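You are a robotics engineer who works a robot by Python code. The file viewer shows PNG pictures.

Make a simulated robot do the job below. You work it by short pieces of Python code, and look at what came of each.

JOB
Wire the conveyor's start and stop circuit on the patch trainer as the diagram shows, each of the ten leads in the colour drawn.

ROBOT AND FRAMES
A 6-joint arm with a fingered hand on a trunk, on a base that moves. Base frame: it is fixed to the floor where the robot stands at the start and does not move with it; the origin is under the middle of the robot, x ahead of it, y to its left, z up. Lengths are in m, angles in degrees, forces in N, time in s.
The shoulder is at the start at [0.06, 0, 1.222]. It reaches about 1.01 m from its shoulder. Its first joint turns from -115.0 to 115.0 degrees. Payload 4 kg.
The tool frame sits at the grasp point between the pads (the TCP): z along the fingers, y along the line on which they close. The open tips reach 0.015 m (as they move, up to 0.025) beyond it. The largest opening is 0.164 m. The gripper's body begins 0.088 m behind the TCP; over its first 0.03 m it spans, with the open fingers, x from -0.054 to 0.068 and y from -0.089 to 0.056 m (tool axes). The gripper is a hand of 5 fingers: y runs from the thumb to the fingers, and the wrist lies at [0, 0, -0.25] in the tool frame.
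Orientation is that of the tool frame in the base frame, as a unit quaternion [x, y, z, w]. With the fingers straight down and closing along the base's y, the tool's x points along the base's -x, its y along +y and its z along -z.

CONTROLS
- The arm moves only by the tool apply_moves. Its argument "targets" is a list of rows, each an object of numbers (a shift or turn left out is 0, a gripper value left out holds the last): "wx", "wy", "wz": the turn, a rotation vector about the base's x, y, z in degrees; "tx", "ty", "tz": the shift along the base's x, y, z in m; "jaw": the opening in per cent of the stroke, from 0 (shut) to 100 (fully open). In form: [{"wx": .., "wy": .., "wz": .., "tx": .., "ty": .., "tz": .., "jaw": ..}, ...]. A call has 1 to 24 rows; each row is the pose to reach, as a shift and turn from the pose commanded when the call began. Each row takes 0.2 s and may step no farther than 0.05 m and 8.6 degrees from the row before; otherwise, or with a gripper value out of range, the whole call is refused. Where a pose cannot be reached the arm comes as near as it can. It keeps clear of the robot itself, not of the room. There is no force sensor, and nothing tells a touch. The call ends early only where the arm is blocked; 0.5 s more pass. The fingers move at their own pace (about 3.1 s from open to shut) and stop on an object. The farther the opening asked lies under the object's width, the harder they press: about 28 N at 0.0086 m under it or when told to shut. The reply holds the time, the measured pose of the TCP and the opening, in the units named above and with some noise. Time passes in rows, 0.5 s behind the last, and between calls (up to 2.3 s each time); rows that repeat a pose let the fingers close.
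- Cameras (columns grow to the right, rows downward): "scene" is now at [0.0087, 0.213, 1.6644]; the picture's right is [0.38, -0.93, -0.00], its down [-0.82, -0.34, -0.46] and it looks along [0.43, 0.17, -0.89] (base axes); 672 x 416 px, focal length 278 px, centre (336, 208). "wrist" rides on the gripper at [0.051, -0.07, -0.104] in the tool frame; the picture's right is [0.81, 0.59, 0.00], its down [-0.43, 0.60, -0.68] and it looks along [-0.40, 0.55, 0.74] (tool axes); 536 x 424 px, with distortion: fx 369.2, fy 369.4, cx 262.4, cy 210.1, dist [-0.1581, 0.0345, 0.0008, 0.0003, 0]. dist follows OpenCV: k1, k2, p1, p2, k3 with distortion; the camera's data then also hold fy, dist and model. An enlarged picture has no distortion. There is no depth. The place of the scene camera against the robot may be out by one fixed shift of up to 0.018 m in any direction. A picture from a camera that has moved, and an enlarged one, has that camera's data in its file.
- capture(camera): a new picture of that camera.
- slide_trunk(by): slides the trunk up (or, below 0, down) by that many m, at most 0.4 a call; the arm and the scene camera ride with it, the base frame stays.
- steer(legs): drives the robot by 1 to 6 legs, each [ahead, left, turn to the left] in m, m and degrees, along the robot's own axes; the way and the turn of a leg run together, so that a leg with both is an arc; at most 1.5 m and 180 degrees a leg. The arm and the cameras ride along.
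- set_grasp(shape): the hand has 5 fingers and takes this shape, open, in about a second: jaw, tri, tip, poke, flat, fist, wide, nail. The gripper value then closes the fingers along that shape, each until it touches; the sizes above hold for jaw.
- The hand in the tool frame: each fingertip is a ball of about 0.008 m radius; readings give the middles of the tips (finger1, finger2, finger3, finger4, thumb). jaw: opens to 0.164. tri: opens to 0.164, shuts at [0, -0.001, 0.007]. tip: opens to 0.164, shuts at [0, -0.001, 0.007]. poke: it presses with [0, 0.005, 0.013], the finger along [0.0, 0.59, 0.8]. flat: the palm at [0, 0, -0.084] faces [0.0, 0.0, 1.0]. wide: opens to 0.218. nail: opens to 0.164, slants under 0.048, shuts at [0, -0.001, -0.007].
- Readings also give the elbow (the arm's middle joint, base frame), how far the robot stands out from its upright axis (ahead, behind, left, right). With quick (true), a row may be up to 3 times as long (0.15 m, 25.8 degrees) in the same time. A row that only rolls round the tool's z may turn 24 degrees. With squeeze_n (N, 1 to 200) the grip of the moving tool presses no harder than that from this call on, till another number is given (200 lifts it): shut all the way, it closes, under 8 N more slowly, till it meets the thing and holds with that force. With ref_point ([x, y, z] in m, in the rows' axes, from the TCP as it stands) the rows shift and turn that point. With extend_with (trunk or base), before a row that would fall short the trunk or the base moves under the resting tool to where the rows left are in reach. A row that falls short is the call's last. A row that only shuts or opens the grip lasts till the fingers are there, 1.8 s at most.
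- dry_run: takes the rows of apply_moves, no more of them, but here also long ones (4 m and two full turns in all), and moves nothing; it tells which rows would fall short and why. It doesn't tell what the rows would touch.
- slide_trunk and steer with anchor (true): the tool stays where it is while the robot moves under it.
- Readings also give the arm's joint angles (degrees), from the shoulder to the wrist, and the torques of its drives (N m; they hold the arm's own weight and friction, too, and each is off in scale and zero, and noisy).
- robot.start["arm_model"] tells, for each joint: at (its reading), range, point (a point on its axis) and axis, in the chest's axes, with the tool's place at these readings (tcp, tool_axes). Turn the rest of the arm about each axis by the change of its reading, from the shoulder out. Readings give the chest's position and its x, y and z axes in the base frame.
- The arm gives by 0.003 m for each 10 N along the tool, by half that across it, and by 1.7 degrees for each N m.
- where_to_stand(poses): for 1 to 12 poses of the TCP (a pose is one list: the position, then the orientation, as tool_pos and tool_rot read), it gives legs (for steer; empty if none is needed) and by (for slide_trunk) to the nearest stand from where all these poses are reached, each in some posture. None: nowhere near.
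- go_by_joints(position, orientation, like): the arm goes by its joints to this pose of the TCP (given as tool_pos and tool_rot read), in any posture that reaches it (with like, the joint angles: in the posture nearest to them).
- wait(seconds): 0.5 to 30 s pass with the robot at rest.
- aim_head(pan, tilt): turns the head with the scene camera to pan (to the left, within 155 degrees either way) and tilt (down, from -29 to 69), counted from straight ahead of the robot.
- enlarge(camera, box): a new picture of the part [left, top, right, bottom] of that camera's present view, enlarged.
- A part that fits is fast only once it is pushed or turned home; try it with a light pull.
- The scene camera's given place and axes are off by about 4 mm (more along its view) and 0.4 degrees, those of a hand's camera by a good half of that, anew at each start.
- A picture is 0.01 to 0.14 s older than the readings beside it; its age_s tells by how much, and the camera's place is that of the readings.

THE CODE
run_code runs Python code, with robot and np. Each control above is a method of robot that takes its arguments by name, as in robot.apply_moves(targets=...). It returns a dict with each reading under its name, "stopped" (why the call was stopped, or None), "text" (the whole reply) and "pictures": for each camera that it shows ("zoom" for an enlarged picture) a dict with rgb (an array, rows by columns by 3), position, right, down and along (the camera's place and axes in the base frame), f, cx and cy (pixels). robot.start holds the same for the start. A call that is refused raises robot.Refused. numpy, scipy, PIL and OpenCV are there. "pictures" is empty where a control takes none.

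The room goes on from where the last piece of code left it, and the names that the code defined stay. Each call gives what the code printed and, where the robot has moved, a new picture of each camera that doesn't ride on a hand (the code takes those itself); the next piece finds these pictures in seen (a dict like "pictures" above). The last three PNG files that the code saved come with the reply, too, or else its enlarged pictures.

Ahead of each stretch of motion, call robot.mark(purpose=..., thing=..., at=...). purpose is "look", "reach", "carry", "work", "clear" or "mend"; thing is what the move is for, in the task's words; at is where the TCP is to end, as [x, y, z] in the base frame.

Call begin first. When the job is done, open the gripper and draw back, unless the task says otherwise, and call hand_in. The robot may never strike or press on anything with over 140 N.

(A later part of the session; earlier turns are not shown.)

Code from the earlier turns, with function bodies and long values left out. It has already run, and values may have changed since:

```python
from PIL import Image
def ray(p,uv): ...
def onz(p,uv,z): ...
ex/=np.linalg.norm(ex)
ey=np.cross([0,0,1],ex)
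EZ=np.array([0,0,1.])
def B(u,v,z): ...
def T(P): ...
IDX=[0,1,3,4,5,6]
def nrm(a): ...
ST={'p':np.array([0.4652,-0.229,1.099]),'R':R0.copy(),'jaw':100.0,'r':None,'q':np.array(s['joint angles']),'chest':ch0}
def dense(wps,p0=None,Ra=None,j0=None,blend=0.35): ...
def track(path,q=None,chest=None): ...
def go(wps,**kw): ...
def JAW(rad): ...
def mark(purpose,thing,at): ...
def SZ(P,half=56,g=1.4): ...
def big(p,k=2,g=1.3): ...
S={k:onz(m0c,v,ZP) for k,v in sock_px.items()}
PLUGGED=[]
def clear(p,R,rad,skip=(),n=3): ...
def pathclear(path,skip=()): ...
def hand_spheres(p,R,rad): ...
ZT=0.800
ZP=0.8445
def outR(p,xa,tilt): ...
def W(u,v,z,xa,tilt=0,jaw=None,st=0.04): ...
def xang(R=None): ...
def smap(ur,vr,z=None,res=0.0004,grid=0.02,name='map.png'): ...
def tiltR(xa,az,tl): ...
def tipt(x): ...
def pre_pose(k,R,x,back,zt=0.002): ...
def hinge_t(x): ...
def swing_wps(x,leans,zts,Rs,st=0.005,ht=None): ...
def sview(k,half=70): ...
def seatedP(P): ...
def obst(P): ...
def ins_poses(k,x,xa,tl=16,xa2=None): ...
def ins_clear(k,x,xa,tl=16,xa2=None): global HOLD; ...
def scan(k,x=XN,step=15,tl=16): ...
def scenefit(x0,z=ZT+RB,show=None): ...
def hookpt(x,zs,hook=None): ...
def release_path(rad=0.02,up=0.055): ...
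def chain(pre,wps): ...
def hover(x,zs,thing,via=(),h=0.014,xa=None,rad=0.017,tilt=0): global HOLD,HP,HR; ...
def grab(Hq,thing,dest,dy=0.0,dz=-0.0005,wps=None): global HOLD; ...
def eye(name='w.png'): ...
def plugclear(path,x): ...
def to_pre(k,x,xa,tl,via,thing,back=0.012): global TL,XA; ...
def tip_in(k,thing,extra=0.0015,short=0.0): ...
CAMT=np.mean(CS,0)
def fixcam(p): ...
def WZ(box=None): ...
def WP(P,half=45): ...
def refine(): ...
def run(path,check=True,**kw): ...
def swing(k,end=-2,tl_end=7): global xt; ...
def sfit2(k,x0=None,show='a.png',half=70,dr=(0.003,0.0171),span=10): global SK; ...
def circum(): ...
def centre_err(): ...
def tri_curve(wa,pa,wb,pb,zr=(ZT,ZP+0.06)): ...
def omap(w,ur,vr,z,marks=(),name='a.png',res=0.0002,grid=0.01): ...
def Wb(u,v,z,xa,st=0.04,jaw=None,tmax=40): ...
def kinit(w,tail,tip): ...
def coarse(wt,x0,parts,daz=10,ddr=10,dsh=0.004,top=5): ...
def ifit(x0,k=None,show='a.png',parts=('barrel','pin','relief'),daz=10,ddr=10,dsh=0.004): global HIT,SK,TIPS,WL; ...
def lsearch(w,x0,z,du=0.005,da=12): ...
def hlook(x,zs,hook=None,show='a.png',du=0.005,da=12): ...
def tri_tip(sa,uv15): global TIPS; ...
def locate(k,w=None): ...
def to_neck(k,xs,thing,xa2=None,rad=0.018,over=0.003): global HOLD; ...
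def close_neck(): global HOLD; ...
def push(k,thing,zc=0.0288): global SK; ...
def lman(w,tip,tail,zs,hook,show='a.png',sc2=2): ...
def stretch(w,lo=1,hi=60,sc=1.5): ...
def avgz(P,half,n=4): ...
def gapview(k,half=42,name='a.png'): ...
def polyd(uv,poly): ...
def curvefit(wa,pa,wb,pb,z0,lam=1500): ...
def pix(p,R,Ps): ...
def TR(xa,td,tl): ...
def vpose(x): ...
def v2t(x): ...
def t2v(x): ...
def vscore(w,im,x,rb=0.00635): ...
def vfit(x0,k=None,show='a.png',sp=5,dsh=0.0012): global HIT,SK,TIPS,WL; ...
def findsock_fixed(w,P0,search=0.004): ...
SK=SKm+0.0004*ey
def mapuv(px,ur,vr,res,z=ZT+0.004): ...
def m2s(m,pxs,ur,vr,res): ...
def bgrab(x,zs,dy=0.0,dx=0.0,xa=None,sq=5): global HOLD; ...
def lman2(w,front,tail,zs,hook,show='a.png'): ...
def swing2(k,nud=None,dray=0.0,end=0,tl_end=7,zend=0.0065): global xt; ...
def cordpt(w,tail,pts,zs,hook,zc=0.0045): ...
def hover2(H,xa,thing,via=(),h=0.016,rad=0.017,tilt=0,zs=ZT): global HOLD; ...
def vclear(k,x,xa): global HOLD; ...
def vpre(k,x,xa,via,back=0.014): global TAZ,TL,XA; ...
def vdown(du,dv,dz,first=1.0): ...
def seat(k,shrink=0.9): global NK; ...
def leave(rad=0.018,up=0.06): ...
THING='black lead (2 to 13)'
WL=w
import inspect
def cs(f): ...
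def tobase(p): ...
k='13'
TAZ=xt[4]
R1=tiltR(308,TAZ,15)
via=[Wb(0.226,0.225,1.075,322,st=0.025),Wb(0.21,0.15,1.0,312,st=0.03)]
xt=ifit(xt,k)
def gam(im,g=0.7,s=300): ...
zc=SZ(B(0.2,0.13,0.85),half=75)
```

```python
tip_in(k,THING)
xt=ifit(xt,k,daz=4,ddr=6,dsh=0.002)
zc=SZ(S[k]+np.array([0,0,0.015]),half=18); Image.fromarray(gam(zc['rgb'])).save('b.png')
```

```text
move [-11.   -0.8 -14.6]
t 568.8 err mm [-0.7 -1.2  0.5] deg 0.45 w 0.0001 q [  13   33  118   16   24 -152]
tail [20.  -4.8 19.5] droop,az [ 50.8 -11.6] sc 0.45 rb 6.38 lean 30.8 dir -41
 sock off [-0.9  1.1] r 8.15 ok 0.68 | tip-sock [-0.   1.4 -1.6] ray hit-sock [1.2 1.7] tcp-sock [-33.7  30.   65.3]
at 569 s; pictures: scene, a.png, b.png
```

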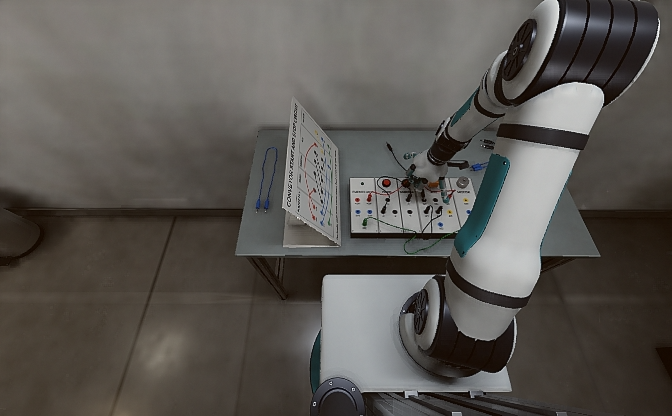

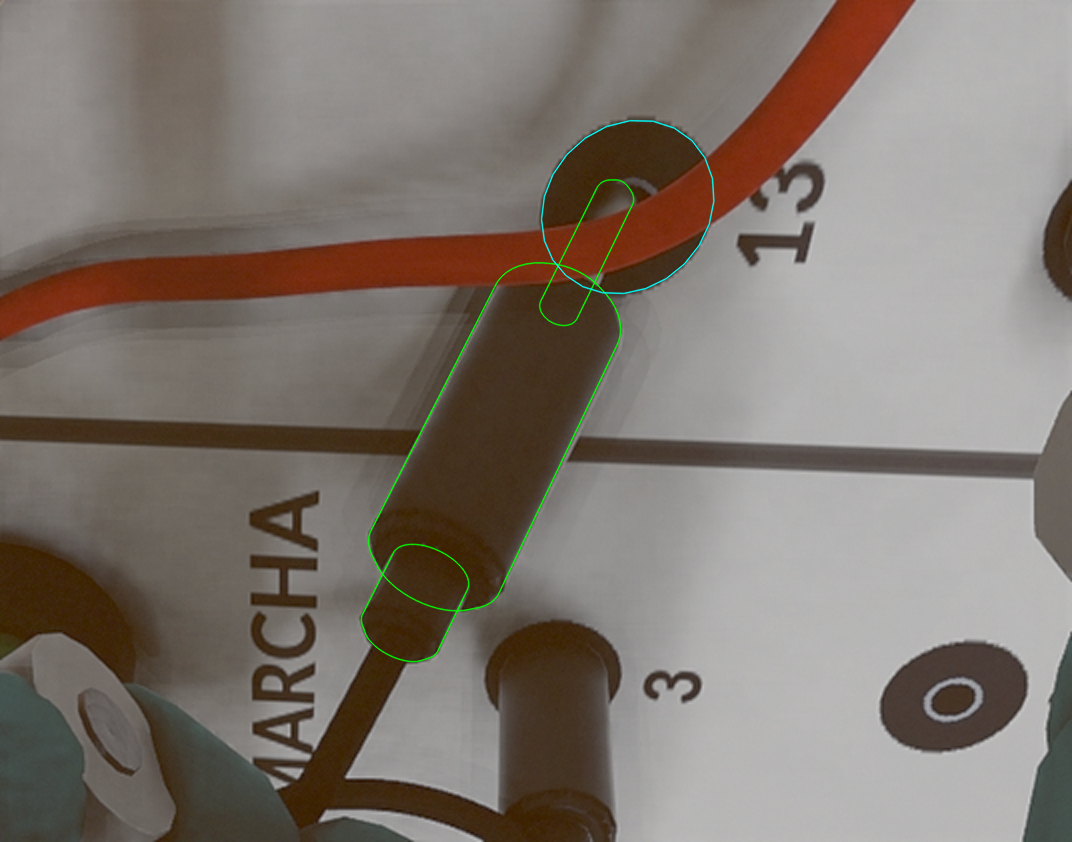

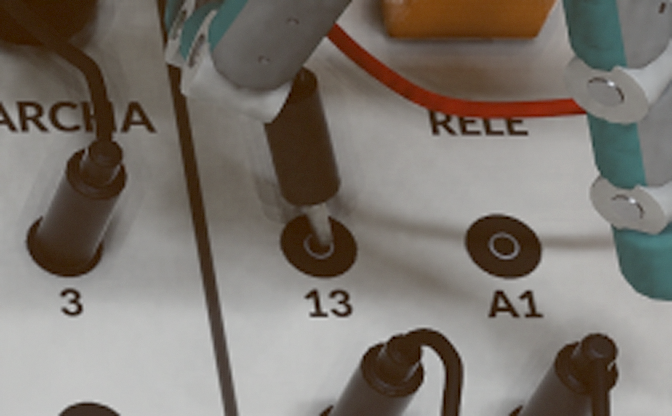

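```python
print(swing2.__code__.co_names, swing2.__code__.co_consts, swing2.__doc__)
swing2(k,(-0.9,-1.3,-0.6),0.0)
xs=sfit2(k,dr=(0.001,0.012))
zc=SZ(S[k]+np.array([0,0,0.02]),half=22); Image.fromarray(gam(zc['rgb'])).save('b.png')
```

```text
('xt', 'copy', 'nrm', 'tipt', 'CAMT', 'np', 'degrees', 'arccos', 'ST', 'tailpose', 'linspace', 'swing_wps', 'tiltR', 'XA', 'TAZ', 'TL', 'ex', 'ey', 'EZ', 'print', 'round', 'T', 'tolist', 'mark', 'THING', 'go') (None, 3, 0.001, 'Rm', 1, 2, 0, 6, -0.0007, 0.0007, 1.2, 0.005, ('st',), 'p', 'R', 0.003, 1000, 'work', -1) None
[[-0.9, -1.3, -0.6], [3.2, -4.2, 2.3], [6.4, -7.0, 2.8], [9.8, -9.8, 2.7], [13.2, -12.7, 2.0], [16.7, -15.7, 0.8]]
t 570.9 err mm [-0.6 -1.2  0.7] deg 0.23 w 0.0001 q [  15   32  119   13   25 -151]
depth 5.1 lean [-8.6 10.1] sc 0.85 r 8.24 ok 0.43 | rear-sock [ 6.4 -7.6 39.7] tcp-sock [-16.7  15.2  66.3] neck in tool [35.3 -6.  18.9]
at 571 s; pictures: scene, a.png, b.png
```

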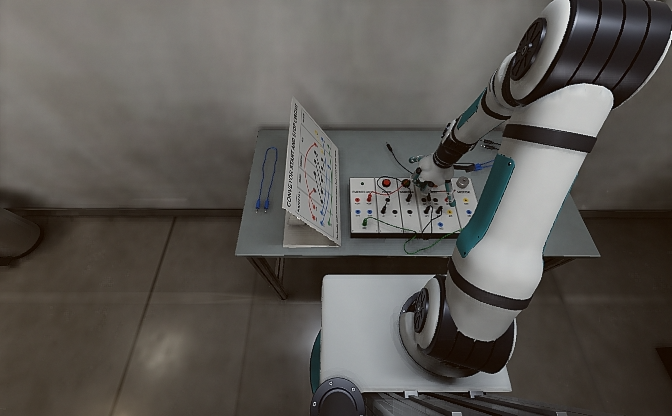

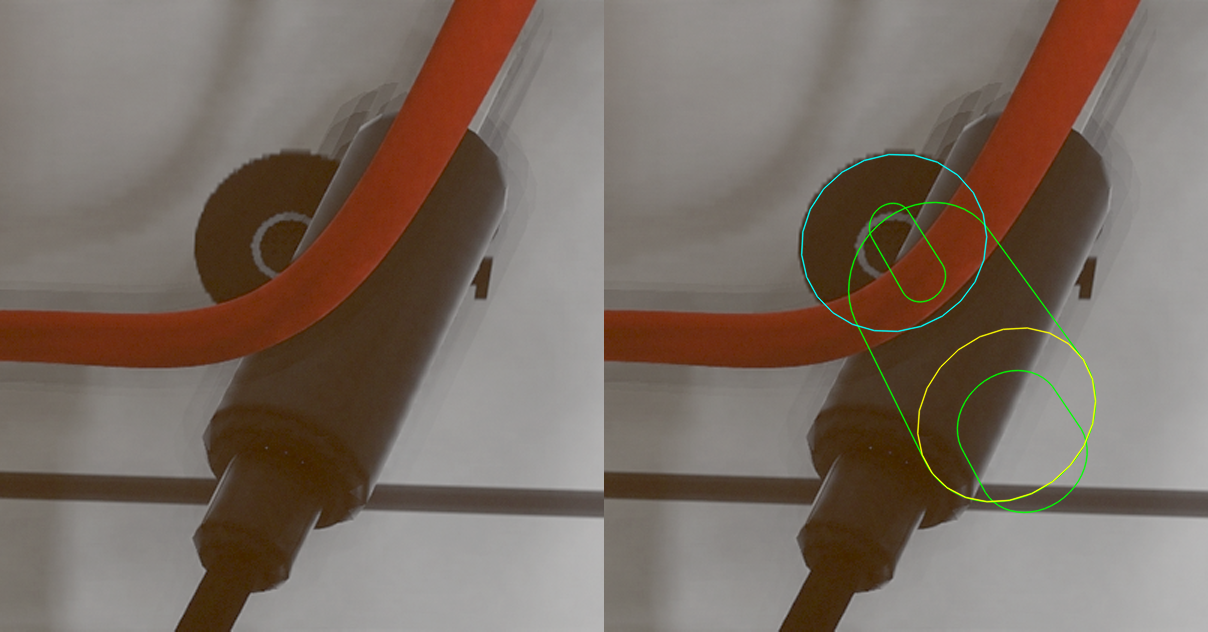

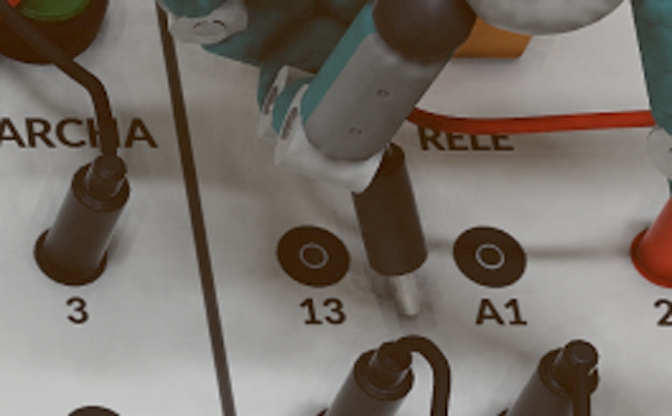

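```python
xt=ifit(xt,k,daz=4,ddr=6,dsh=0.002)
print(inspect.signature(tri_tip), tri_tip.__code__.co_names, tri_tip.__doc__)
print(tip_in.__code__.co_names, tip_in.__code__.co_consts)
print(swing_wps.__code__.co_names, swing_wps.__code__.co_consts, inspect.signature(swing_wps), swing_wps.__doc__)
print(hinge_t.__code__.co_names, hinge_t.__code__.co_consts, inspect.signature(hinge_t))
print(T(onz(zc,(313,255),ZP))-T(S[k]), T(onz(zc,(489,256),ZP))-T(S['A1T']))
```

```text
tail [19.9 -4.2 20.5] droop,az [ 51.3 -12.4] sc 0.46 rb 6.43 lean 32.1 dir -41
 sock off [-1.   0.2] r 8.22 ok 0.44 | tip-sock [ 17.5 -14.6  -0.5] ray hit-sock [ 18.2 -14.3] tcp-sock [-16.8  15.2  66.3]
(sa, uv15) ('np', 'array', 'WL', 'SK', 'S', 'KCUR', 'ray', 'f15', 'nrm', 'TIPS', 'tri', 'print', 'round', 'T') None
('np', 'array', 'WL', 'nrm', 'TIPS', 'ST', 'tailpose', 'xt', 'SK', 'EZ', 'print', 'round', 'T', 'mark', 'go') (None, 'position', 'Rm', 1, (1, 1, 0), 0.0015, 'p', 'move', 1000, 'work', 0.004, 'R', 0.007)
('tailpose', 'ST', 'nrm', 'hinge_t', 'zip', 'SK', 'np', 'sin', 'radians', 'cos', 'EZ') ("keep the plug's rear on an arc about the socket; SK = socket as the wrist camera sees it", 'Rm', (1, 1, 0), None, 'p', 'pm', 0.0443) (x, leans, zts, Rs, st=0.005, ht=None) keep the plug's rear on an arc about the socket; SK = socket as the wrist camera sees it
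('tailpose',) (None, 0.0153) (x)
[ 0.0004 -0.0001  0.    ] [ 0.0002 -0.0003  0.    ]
at 571 s; pictures: a.png
```

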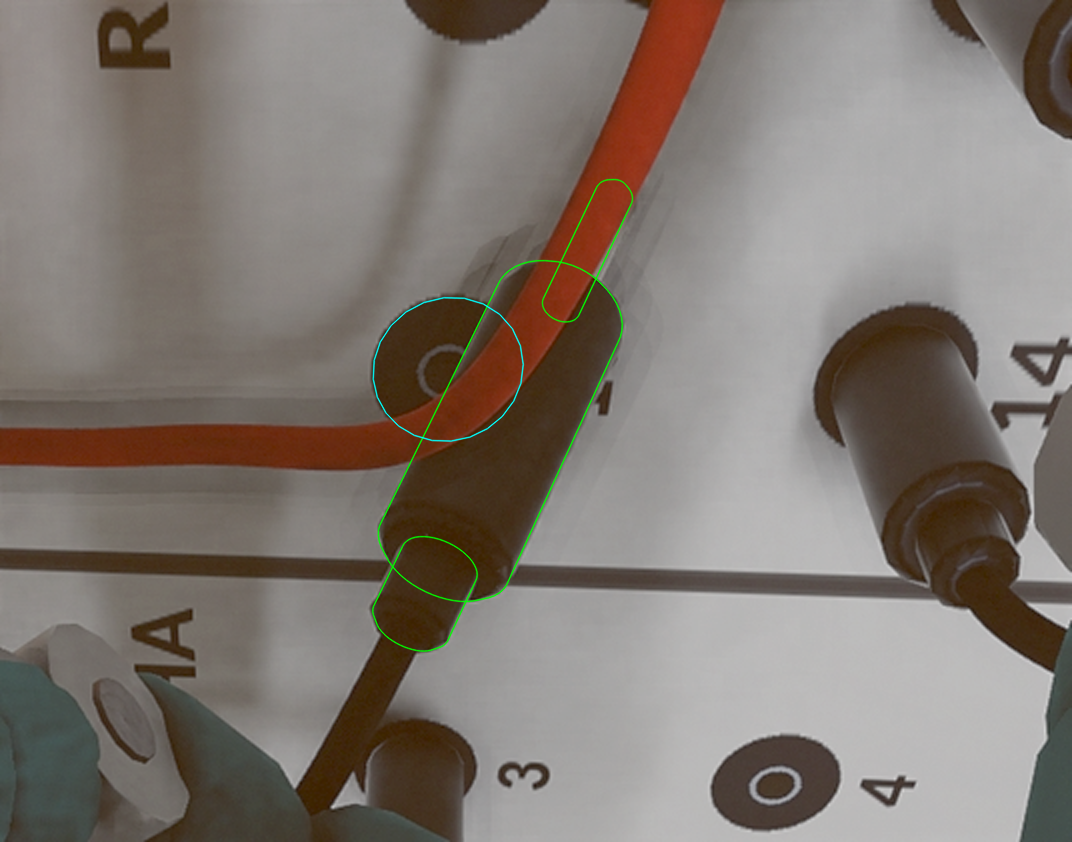

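```python
def tri_tip2(zc,px,k,sockpx=None):
    o1,d1=ray(zc,px)
    if sockpx is not None:
        o1=o1+(S[k]-onz(zc,sockpx,ZP))
    o2=np.array(WL['position'])+(S[k]-SK); d2=nrm(TIPS-np.array(WL['position']))
    A=np.c_[d1,-d2]; t_,*_=np.linalg.lstsq(A,o2-o1,rcond=None)
    P1=o1+t_[0]*d1; P2=o2+t_[1]*d2
    print('scene',np.round((T(P1)-T(S[k]))*1000,1),'wrist',np.round((T(P2)-T(S[k]))*1000,1),'dray mm %.1f'%((t_[1]-np.linalg.norm(TIPS-np.array(WL['position'])))*1000))
    return P2
print(np.round((T(TIPS)-T(SK))*1000,1))
tri_tip2(zc,(410,309),k,(313,255))
Image.fromarray(gam(zc['rgb'])[180:380,260:560]).resize((1200,800),Image.BICUBIC).save('b.png')
```

```text
[ 17.5 -14.6  -0.5]
scene [ 19.  -15.    1.6] wrist [ 18.3 -14.3   1.8] dray mm -2.4
at 571 s; pictures: b.png
```

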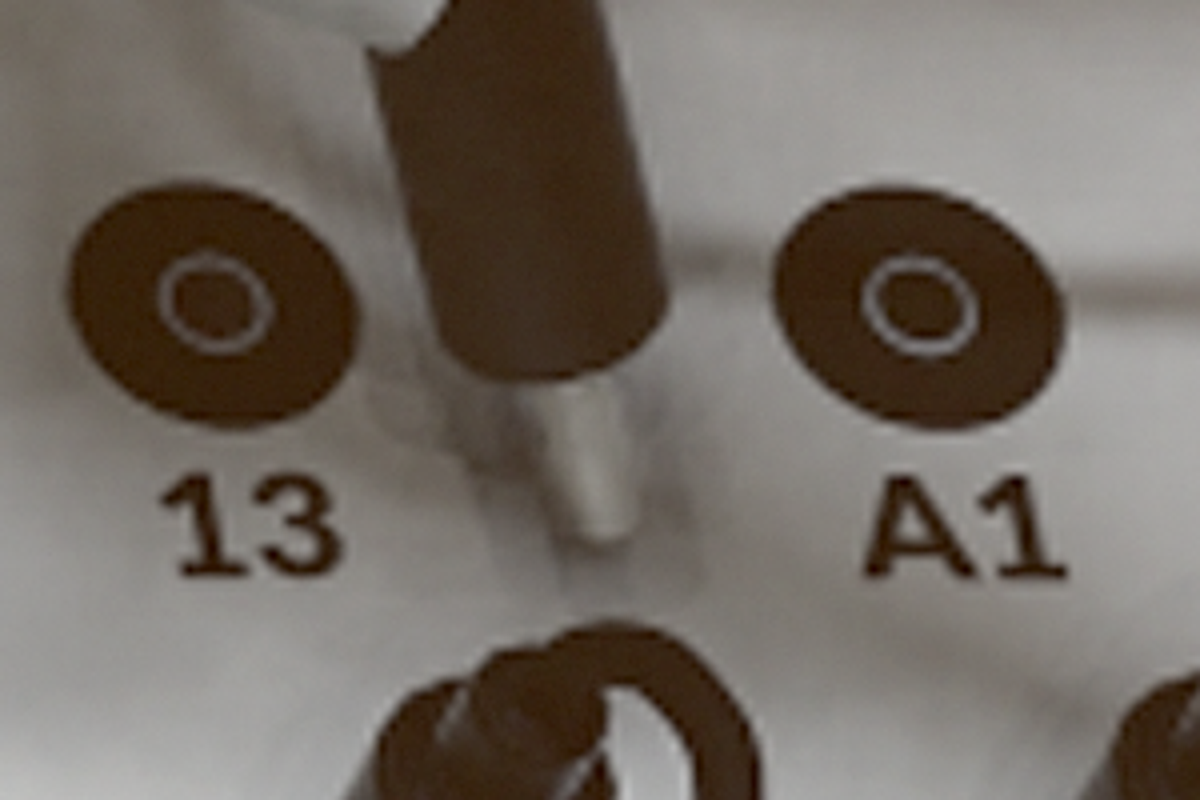

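```python
xt[:3]+=nrm(tipt(xt)-CAMT)*(-0.0024)
p=ST['p'].copy(); R=ST['R']
def off(du,dv,dz): return p+(ex*du+ey*dv+EZ*dz)*0.001
wps=[(off(-6,5,2.5),R,None,0.008),(off(-19.6,15.5,1.0),R,None,0.008),(off(-18.6,14.6,-3.0),R,None,0.004)]
mark('mend',THING,wps[-1][0]); go(wps)
x_=ifit(xt,k,daz=4,ddr=6,dsh=0.001)
zc=SZ(S[k]+np.array([0,0,0.012]),half=16); Image.fromarray(gam(zc['rgb'])).save('b.png')
```

```text
t 572.5 err mm [-0.4 -0.7 -1.1] deg 0.26 w 0.0001 q [  12   34  117   12   25 -148]
tail [20.  -4.9 19.4] droop,az [ 51.2 -11.8] sc 0.47 rb 6.41 lean 32.2 dir -41
 sock off [-0.7  0.9] r 8.13 ok 0.65 | tip-sock [-0.5 -0.3 -4. ] ray hit-sock [1.5 0.4] tcp-sock [-35.5  29.6  61.6]
at 573 s; pictures: scene, a.png, b.png
```

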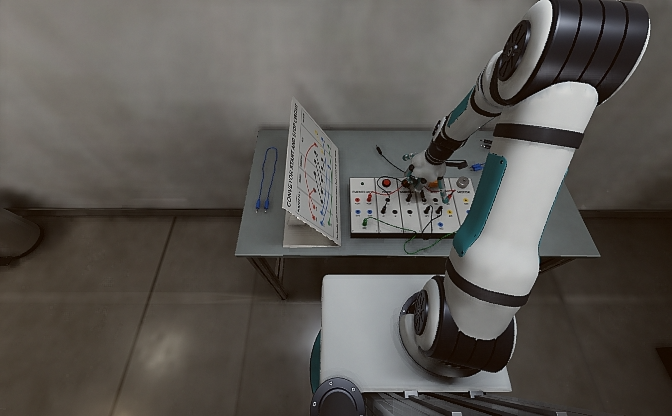

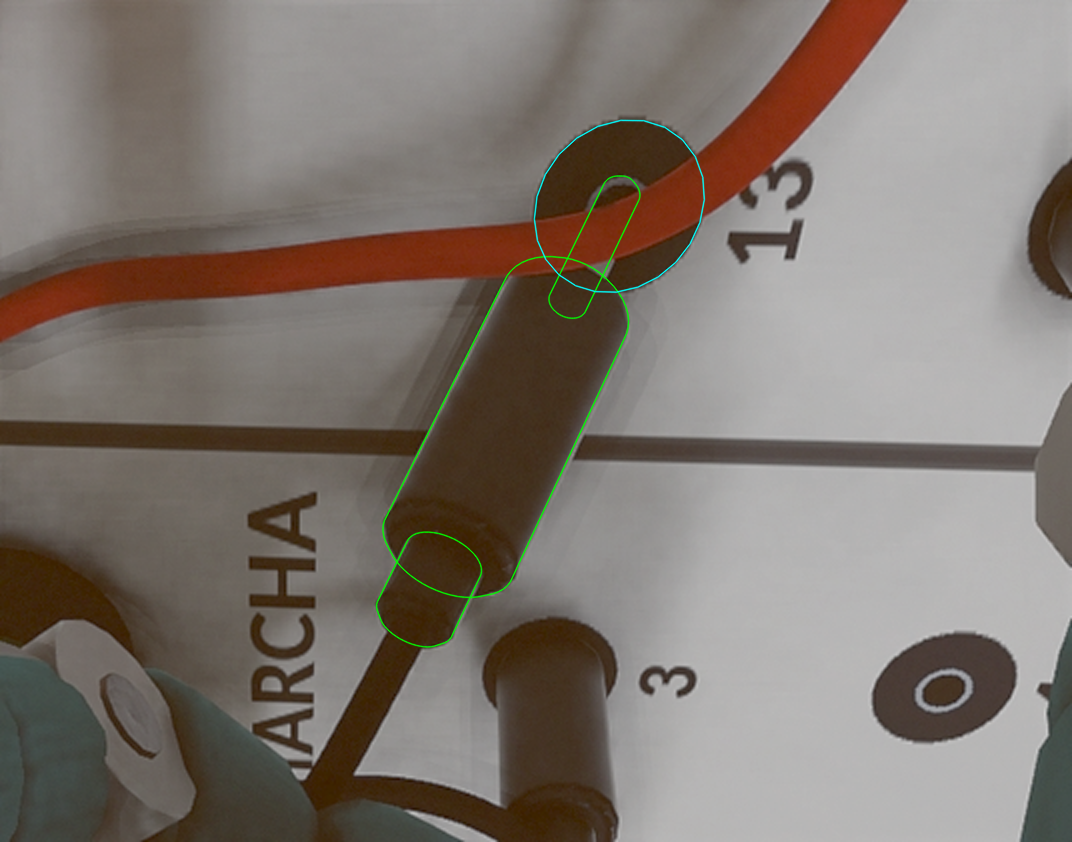

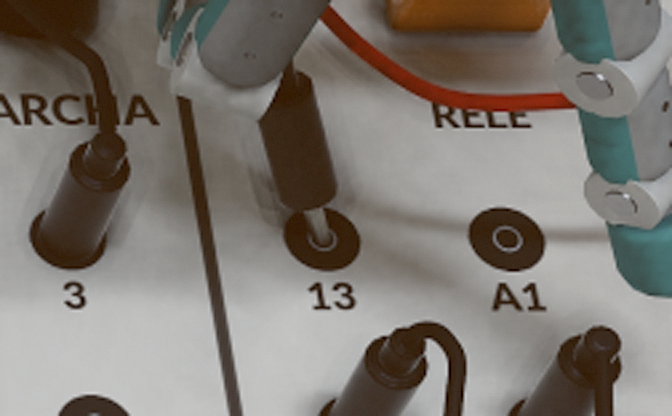

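```python
xt=x_.copy()
_go,_mark=go,mark
go=lambda *a,**k:None; mark=lambda *a,**k:None
try:
    for dr_ in (0,-1.2,-2.4): swing2(k,None,dr_)
finally:
    go,mark=_go,_mark
tri_tip2(zc,(320,236),k,(322,239))
```

```text
[[4.3, -3.3, 5.6], [7.7, -6.2, 6.3], [11.2, -9.2, 6.3], [14.7, -12.2, 5.7], [18.4, -15.3, 4.4]]
[[3.9, -3.4, 4.5], [7.2, -6.3, 5.1], [10.7, -9.3, 5.2], [14.3, -12.4, 4.6], [18.0, -15.5, 3.3]]
[[3.0, -3.7, 2.2], [6.4, -6.5, 2.9], [9.9, -9.5, 2.9], [13.5, -12.6, 2.3], [17.1, -15.8, 1.1]]
scene [-0.2  1.  -0.4] wrist [ 0.7  0.1 -0.6] dray mm -3.6
at 573 s; pictures: none, as the robot has not moved
```

```python
swing2(k,None,-3.3)
xs=sfit2(k,dr=(0.001,0.012))
zc=SZ(S[k]+np.array([0,0,0.02]),half=22); Image.fromarray(gam(zc['rgb'])).save('b.png')
```

```text
[[1.8, -4.0, -0.8], [5.2, -6.9, -0.2], [8.7, -9.9, -0.1], [12.3, -13.0, -0.8], [16.0, -16.1, -2.0]]
t 574.7 err mm [-1.  -1.5  0.8] deg 0.33 w 0.0001 q [  15   33  120   13   24 -151]
depth 4.5 lean [-1.4 -0.7] sc 1.26 r 8.19 ok 0.54 | rear-sock [ 1.1  0.6 41.5] tcp-sock [-18.5  13.6  61.4] neck in tool [23.7 -8.7 13.6]
at 575 s; pictures: scene, a.png, b.png
```

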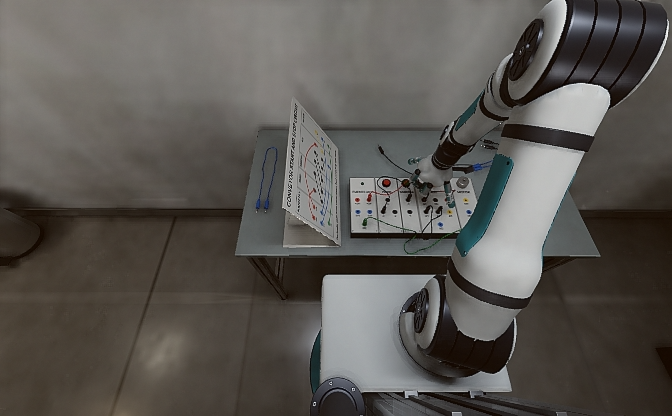

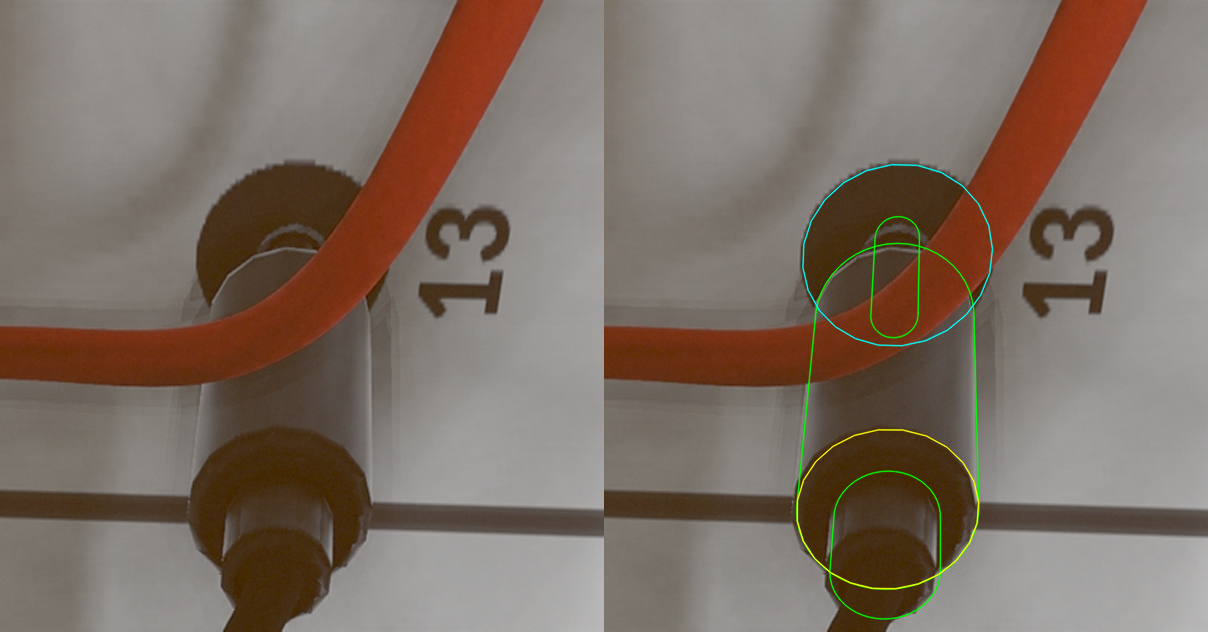

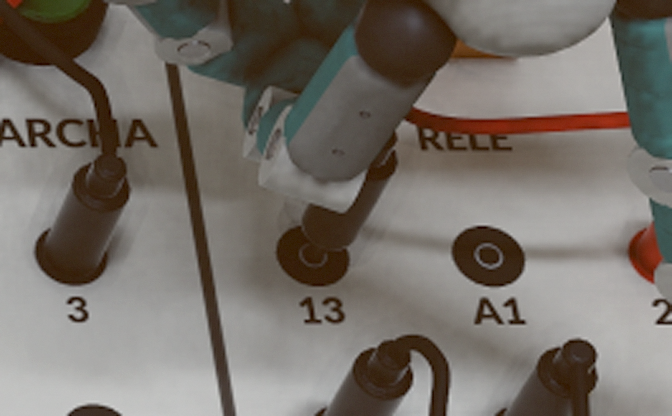

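```python
wB=WZ()
big(wB,2) if False else None
im=Image.fromarray(gam(wB['rgb'],0.8,280)).resize((1072,848),Image.BICUBIC); im.save('w.png')
rgb=wB['rgb'].astype(int); red=(rgb[...,0]>1.8*rgb[...,1])&(rgb[...,0]>60)
ys,xs_=np.nonzero(red)
pts=[]
for x in range(150,460,12):
    yy=ys[(xs_==x)&(ys<200)]
    if len(yy): pts.append((x,float(np.median(yy))))
for p_ in pts:
    print(p_, [np.round((T(onz(wB,p_,z))-T(S[k]))[:2]*1000,0).tolist() for z in (0.885,0.895,0.905)])
for px in [(412,117),(440,125),(480,127),(540,124),(620,120)]:
    print(px,[np.round((T(onz(zc,px,z))-T(S[k]))[:2]*1000,0).tolist() for z in (0.885,0.895,0.905)])
```

```text
(162, 28.5) [[32.0, 50.0], [35.0, 46.0], [39.0, 42.0]]
(174, 96.5) [[6.0, 50.0], [12.0, 46.0], [18.0, 42.0]]
(186, 91.5) [[8.0, 45.0], [14.0, 42.0], [19.0, 38.0]]
(198, 91.5) [[8.0, 41.0], [14.0, 38.0], [20.0, 35.0]]
(210, 88.5) [[10.0, 36.0], [15.0, 33.0], [21.0, 31.0]]
(222, 89.0) [[10.0, 32.0], [15.0, 29.0], [20.0, 27.0]]
(234, 89.0) [[10.0, 27.0], [15.0, 25.0], [21.0, 23.0]]
(246, 88.0) [[10.0, 23.0], [16.0, 21.0], [21.0, 20.0]]
(258, 88.0) [[10.0, 19.0], [16.0, 17.0], [21.0, 16.0]]
(270, 88.5) [[10.0, 14.0], [16.0, 13.0], [21.0, 13.0]]
(282, 89.0) [[10.0, 10.0], [16.0, 10.0], [21.0, 9.0]]
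(294, 87.5) [[11.0, 6.0], [16.0, 6.0], [22.0, 6.0]]
(306, 83.5) [[13.0, 2.0], [18.0, 2.0], [23.0, 2.0]]
(318, 72.5) [[17.0, -2.0], [22.0, -1.0], [27.0, -1.0]]
(330, 55.5) [[23.0, -6.0], [28.0, -5.0], [32.0, -4.0]]
(342, 32.5) [[31.0, -9.0], [35.0, -7.0], [38.0, -6.0]]
(354, 12.5) [[38.0, -12.0], [41.0, -10.0], [44.0, -9.0]]
(412, 117) [[13.0, 11.0], [9.0, 4.0], [5.0, -2.0]]
(440, 125) [[18.0, 9.0], [14.0, 2.0], [10.0, -4.0]]
(480, 127) [[27.0, 8.0], [23.0, 2.0], [19.0, -5.0]]
(540, 124) [[40.0, 9.0], [36.0, 3.0], [32.0, -4.0]]
(620, 120) [[58.0, 10.0], [54.0, 4.0], [49.0, -3.0]]
at 575 s; pictures: w.png
```

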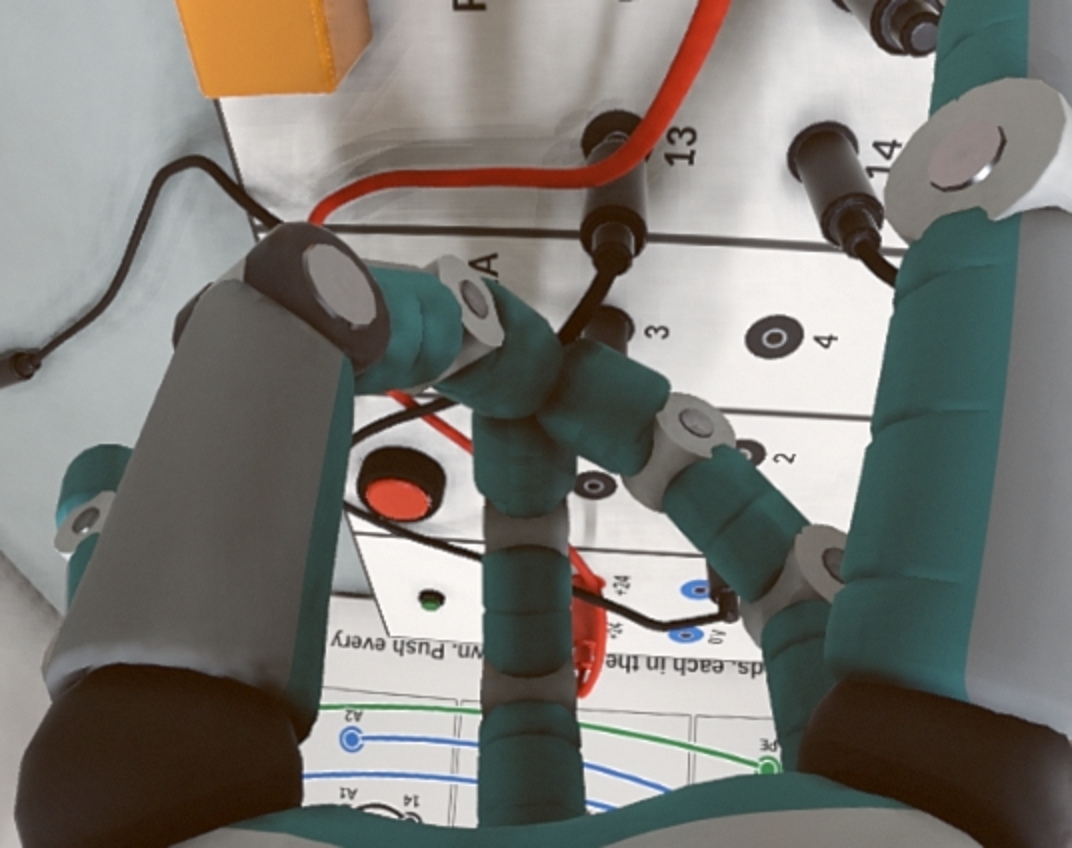

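```python
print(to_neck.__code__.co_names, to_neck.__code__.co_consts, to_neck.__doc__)
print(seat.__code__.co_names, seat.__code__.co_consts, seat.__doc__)
CAP={}
_go,_mark,_run=go,mark,run
def fake(path,**kw): CAP['path']=path; raise StopIteration
def preview(fn,*a,**kw):
    global go,mark,run
    run=fake; mark=lambda *a,**k:None
    try: fn(*a,**kw)
    except StopIteration: pass
    finally: go,mark,run=_go,_mark,_run
    return CAP['path']
pth=preview(to_neck,k,xs,THING,over=-0.001)
for e in pth: print(np.round((T(e[0])-T(SK))*1000,1), round(xang(e[1]),1), e[2])
```

```text
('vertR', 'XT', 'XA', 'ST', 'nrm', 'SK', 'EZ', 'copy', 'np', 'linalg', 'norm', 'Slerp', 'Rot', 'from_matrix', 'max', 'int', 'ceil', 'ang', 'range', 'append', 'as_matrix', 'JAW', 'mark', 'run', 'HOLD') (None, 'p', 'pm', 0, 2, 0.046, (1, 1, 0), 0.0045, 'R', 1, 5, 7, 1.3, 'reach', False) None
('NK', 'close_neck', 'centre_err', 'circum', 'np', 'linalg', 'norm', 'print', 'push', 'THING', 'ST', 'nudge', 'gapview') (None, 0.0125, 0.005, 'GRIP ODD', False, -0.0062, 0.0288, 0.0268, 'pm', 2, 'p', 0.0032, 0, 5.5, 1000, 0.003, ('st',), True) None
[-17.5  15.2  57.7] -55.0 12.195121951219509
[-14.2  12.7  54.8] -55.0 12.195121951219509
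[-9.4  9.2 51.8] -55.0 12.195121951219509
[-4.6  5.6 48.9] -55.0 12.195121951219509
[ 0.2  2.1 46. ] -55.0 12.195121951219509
at 575 s; pictures: none, as the robot has not moved
```

```python
to_neck(k,xs,THING,over=-0.001)
xs=sfit2(k,dr=(0.002,0.006))
w=eye()
```

```text
t 576.4 err mm [ 0.2 -1.3 -1. ] deg 0.32 w 0.0201 q [  14   36  117    0   27 -139]
depth 2.0 lean [ 3.2 -6.1] sc 0.93 r 8.13 ok 0.50 | rear-sock [-2.6  5.  43.7] tcp-sock [-2.7  0.  44.9] neck in tool [-4.5 -3.  -2.4]
at 577 s; pictures: scene, a.png, w.png
```

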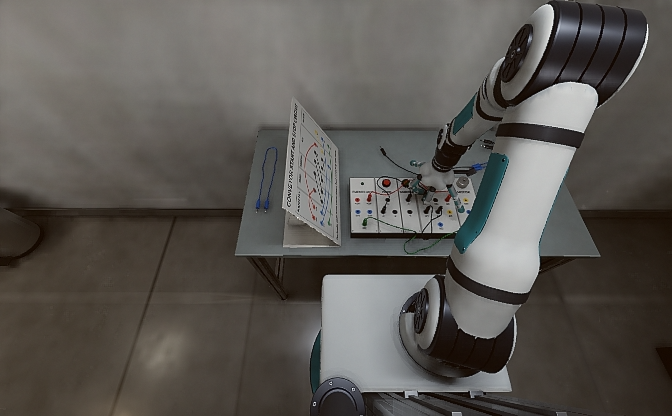

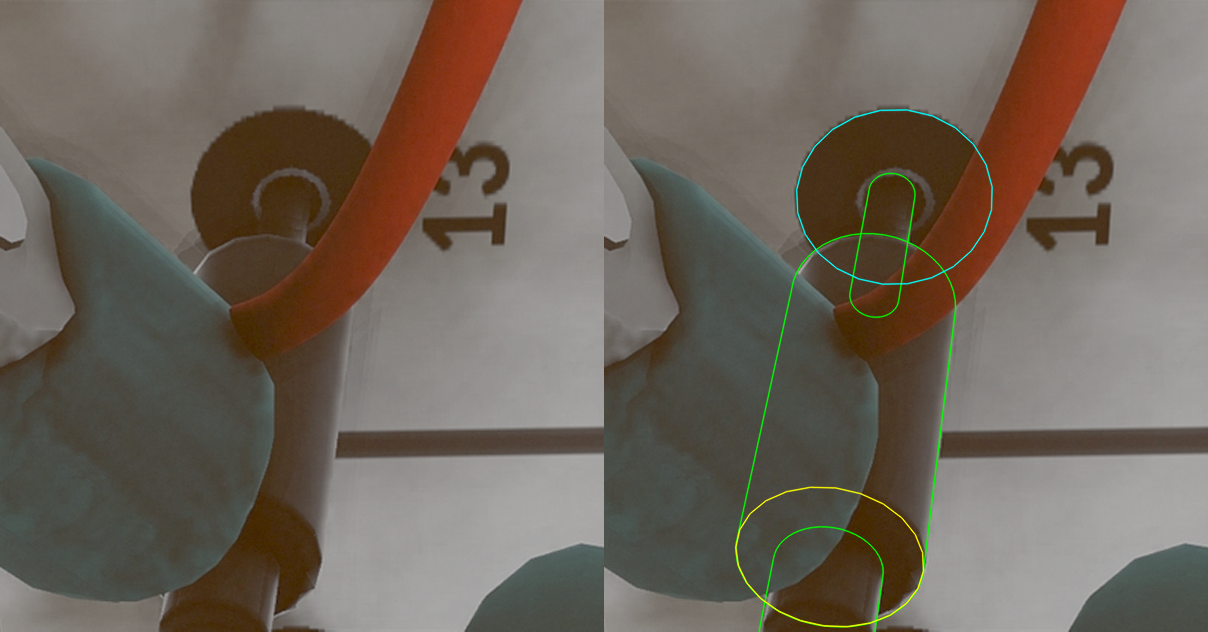

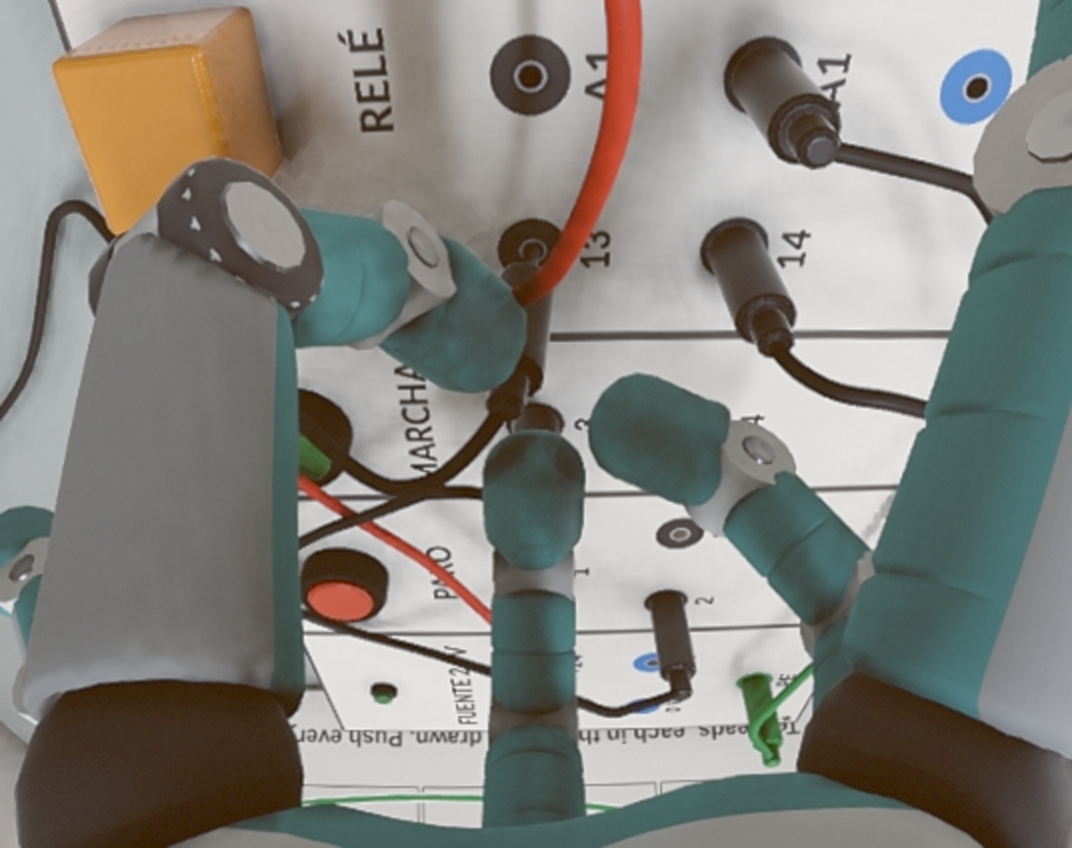

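```python
ok=seat(k); print(ok)
```

```text
t 578.4 err mm [-0.3 -0.4  0.1] deg 0.30 w 0.0 q [  14   36  116    0   28 -139]
cup [-2.7 -1.3] r 8.9 z -6.2 off socket [-3.6  8.4] height 47.8
cup [-2.7 -1.3] r 8.9 z -6.2 off socket [-2.  8.] height 47.8
t 580.6 err mm [ 0.1 -0.1  7.8] deg 0.34 w 0.0 q [  15   37  117    0   26 -139]
cup [-2.6 -1. ] r 8.7 z -6.3 off socket [0.2 0.1] height 34.6
[0.5 0.7 0. ] 0.00819763061679143 0.6111111111111112
True
at 581 s; pictures: scene, a.png
```

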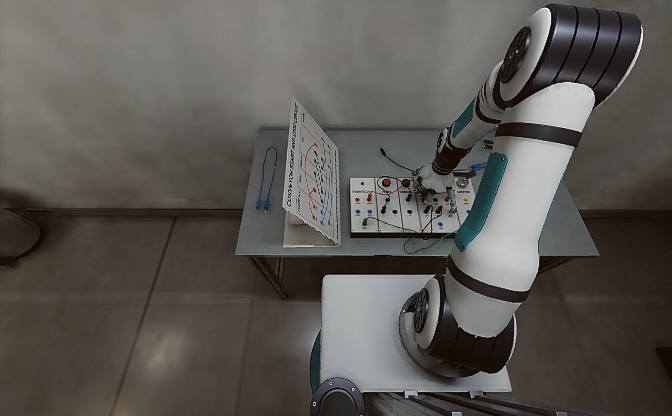

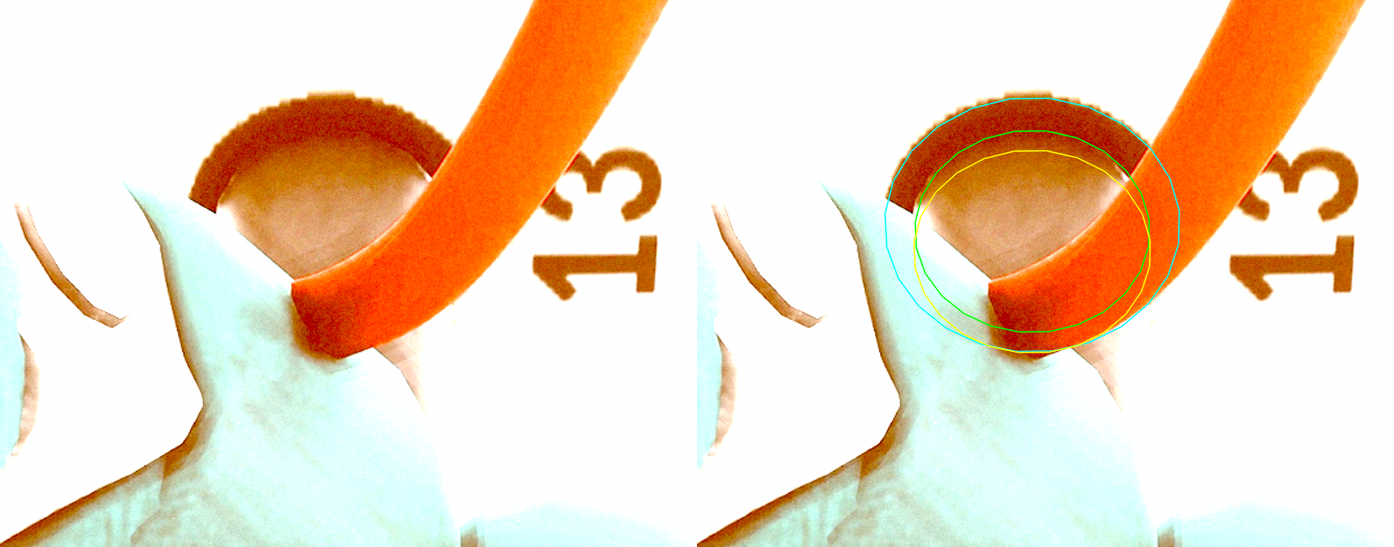

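```python
PLUGGED.append(k); HOLD=False
m=smap((-0.02,0.24),(0.08,0.34),z=0.805,res=0.0003)
print(lman.__doc__, hover.__doc__, hover2.__doc__, grab.__doc__, cordpt.__doc__, leave.__doc__, chain.__doc__)
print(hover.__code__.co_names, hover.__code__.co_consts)
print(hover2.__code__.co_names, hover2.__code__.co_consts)
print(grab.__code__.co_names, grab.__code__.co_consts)
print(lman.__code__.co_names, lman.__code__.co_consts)
```

```text
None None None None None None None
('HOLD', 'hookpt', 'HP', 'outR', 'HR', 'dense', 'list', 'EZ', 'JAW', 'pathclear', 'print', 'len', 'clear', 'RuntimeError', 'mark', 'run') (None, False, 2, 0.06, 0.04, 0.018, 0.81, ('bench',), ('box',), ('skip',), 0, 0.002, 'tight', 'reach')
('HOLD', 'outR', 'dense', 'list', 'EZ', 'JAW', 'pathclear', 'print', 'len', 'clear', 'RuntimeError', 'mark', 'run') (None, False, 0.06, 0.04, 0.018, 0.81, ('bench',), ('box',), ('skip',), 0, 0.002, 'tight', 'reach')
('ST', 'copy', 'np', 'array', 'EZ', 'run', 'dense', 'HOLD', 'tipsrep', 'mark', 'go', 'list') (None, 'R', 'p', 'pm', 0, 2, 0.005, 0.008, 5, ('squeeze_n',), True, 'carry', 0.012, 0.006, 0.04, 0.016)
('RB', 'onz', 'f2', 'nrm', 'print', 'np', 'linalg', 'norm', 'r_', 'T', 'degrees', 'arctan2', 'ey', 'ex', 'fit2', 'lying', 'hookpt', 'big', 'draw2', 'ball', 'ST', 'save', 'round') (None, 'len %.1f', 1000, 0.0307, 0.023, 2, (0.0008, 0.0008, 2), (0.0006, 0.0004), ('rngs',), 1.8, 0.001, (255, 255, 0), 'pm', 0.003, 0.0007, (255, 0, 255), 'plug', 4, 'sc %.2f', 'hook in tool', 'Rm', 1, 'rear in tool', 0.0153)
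at 581 s; pictures: map.png
```

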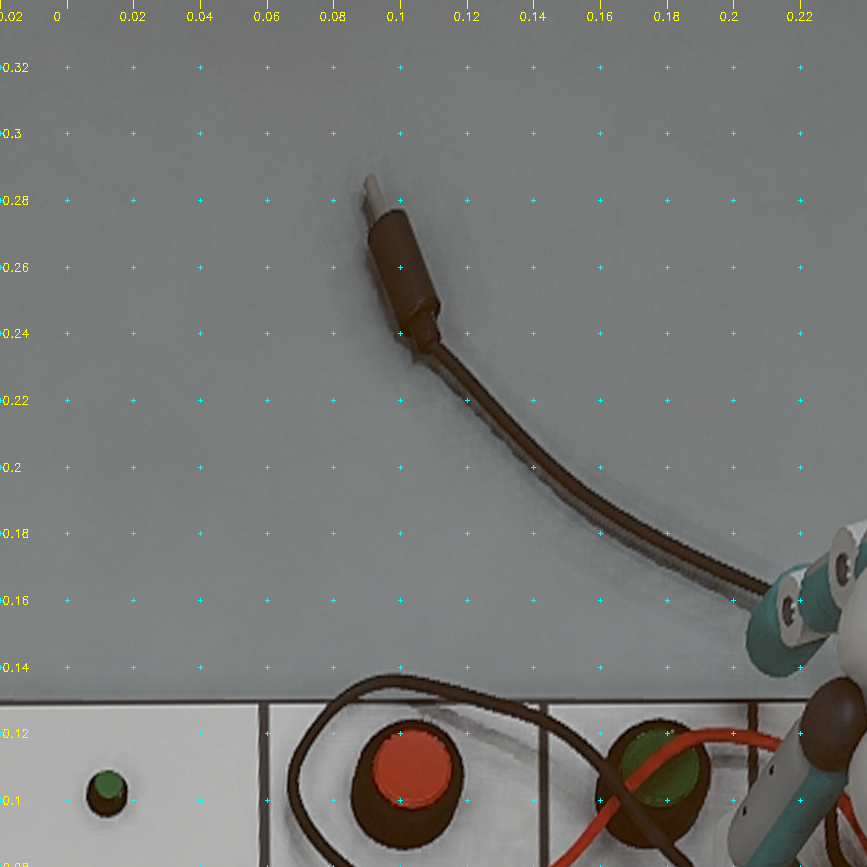

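```python
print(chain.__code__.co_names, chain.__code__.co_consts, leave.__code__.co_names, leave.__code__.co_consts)
H=B(0.126,0.217,ZT+0.003)
pre=leave()
path=chain(pre,[W(0.205,0.045,0.975,280,0,JAW(0.017),0.03),W(0.165,0.15,0.975,190,0,None,0.035),W(0.130,0.21,0.93,140,0,None,0.035),
                (B(0.126,0.217,0.865),outR(H,133,0) if False else W(0.126,0.217,0.865,133)[1],None,0.035),W(0.126,0.217,0.818,133,0,None,0.018)])
print(len(pre),len(path),track(path)[1:],pathclear(path[len(pre):],skip=('bench',)))
for e in path: print(np.round(T(e[0]),3),round(xang(e[1])),round(e[2],1))
```

```text
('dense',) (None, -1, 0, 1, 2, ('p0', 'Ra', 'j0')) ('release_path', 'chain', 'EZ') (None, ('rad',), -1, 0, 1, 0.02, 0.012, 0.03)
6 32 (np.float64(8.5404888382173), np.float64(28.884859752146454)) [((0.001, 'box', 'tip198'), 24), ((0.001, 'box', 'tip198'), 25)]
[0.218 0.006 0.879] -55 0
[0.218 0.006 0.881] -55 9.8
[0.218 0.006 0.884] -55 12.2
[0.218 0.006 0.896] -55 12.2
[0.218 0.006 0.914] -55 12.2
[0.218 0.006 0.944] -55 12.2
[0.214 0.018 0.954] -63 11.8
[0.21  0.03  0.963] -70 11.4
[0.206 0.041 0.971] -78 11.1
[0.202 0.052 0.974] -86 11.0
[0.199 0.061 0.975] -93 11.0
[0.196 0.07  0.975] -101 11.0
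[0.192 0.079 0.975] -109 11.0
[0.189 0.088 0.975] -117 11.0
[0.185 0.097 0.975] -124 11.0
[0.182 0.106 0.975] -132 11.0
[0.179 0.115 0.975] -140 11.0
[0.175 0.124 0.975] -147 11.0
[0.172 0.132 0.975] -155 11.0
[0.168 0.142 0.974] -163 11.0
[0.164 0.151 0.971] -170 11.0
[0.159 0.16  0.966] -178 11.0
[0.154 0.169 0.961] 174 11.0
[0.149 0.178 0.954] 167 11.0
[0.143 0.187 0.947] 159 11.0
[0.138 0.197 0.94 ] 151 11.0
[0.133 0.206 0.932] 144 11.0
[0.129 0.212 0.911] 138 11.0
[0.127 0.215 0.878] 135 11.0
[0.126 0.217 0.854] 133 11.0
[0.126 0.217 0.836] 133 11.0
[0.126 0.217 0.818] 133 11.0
at 581 s; pictures: none, as the robot has not moved
```

```python
for xa in (133,138,142,146,150,155):
    P,R,_,_=W(0.126,0.217,0.803,xa); print(xa, clear(P,R,0.017,skip=('bench',)))
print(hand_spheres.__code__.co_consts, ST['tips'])
```

```text
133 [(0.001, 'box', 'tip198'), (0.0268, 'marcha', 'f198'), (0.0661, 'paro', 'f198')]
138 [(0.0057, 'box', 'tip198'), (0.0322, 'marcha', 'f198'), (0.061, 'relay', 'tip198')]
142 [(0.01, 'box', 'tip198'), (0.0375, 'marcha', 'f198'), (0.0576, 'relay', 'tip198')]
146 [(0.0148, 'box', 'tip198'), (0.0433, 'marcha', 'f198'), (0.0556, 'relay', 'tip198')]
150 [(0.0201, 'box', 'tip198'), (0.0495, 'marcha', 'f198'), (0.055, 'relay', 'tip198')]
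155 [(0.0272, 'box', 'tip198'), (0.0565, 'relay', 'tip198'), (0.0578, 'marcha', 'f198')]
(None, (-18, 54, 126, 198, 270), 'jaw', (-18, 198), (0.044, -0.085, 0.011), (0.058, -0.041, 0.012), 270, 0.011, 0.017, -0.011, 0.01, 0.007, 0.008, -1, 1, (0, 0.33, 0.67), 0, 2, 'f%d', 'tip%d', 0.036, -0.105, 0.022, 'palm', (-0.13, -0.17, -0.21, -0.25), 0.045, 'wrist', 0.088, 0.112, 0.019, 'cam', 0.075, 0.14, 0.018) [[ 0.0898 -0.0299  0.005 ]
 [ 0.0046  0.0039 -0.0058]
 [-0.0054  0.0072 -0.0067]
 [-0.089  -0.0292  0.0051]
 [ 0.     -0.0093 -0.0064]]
at 581 s; pictures: none, as the robot has not moved
```

```python
XG=144
path=chain(pre,[W(0.205,0.045,0.975,280,0,JAW(0.017),0.03),W(0.165,0.15,0.975,200,0,None,0.035),W(0.130,0.21,0.93,150,0,None,0.035),
                W(0.126,0.218,0.865,XG,0,None,0.035),W(0.126,0.218,0.818,XG,0,None,0.018)])
print(len(path),track(path)[1:],pathclear(path[len(pre):],skip=('bench',)))
mark('clear',THING,path[len(pre)-1][0]); 
mark('reach',THING,path[-1][0]) if False else None
n1=len(pre)+1
run(path[:n1]) if False else None
mark('reach',THING,path[-1][0]); run(path)
w=WZ(); Image.fromarray(gam(w['rgb'],0.8,280)).resize((1072,848),Image.BICUBIC).save('w.png')
m=smap((-0.06,0.42),(-0.16,0.32),z=ZP,res=0.0005)
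```

```text
31 (np.float64(8.4392969541517), np.float64(28.884859752146454)) [((0.0133, 'box', 'tip198'), 23), ((0.0133, 'box', 'tip198'), 24)]
t 587.8 err mm [-2.4 -1.4  1. ] deg 0.39 w 0.0181 q [ 2 65 70  0 44 34]
at 588 s; pictures: scene, w.png, map.png
```

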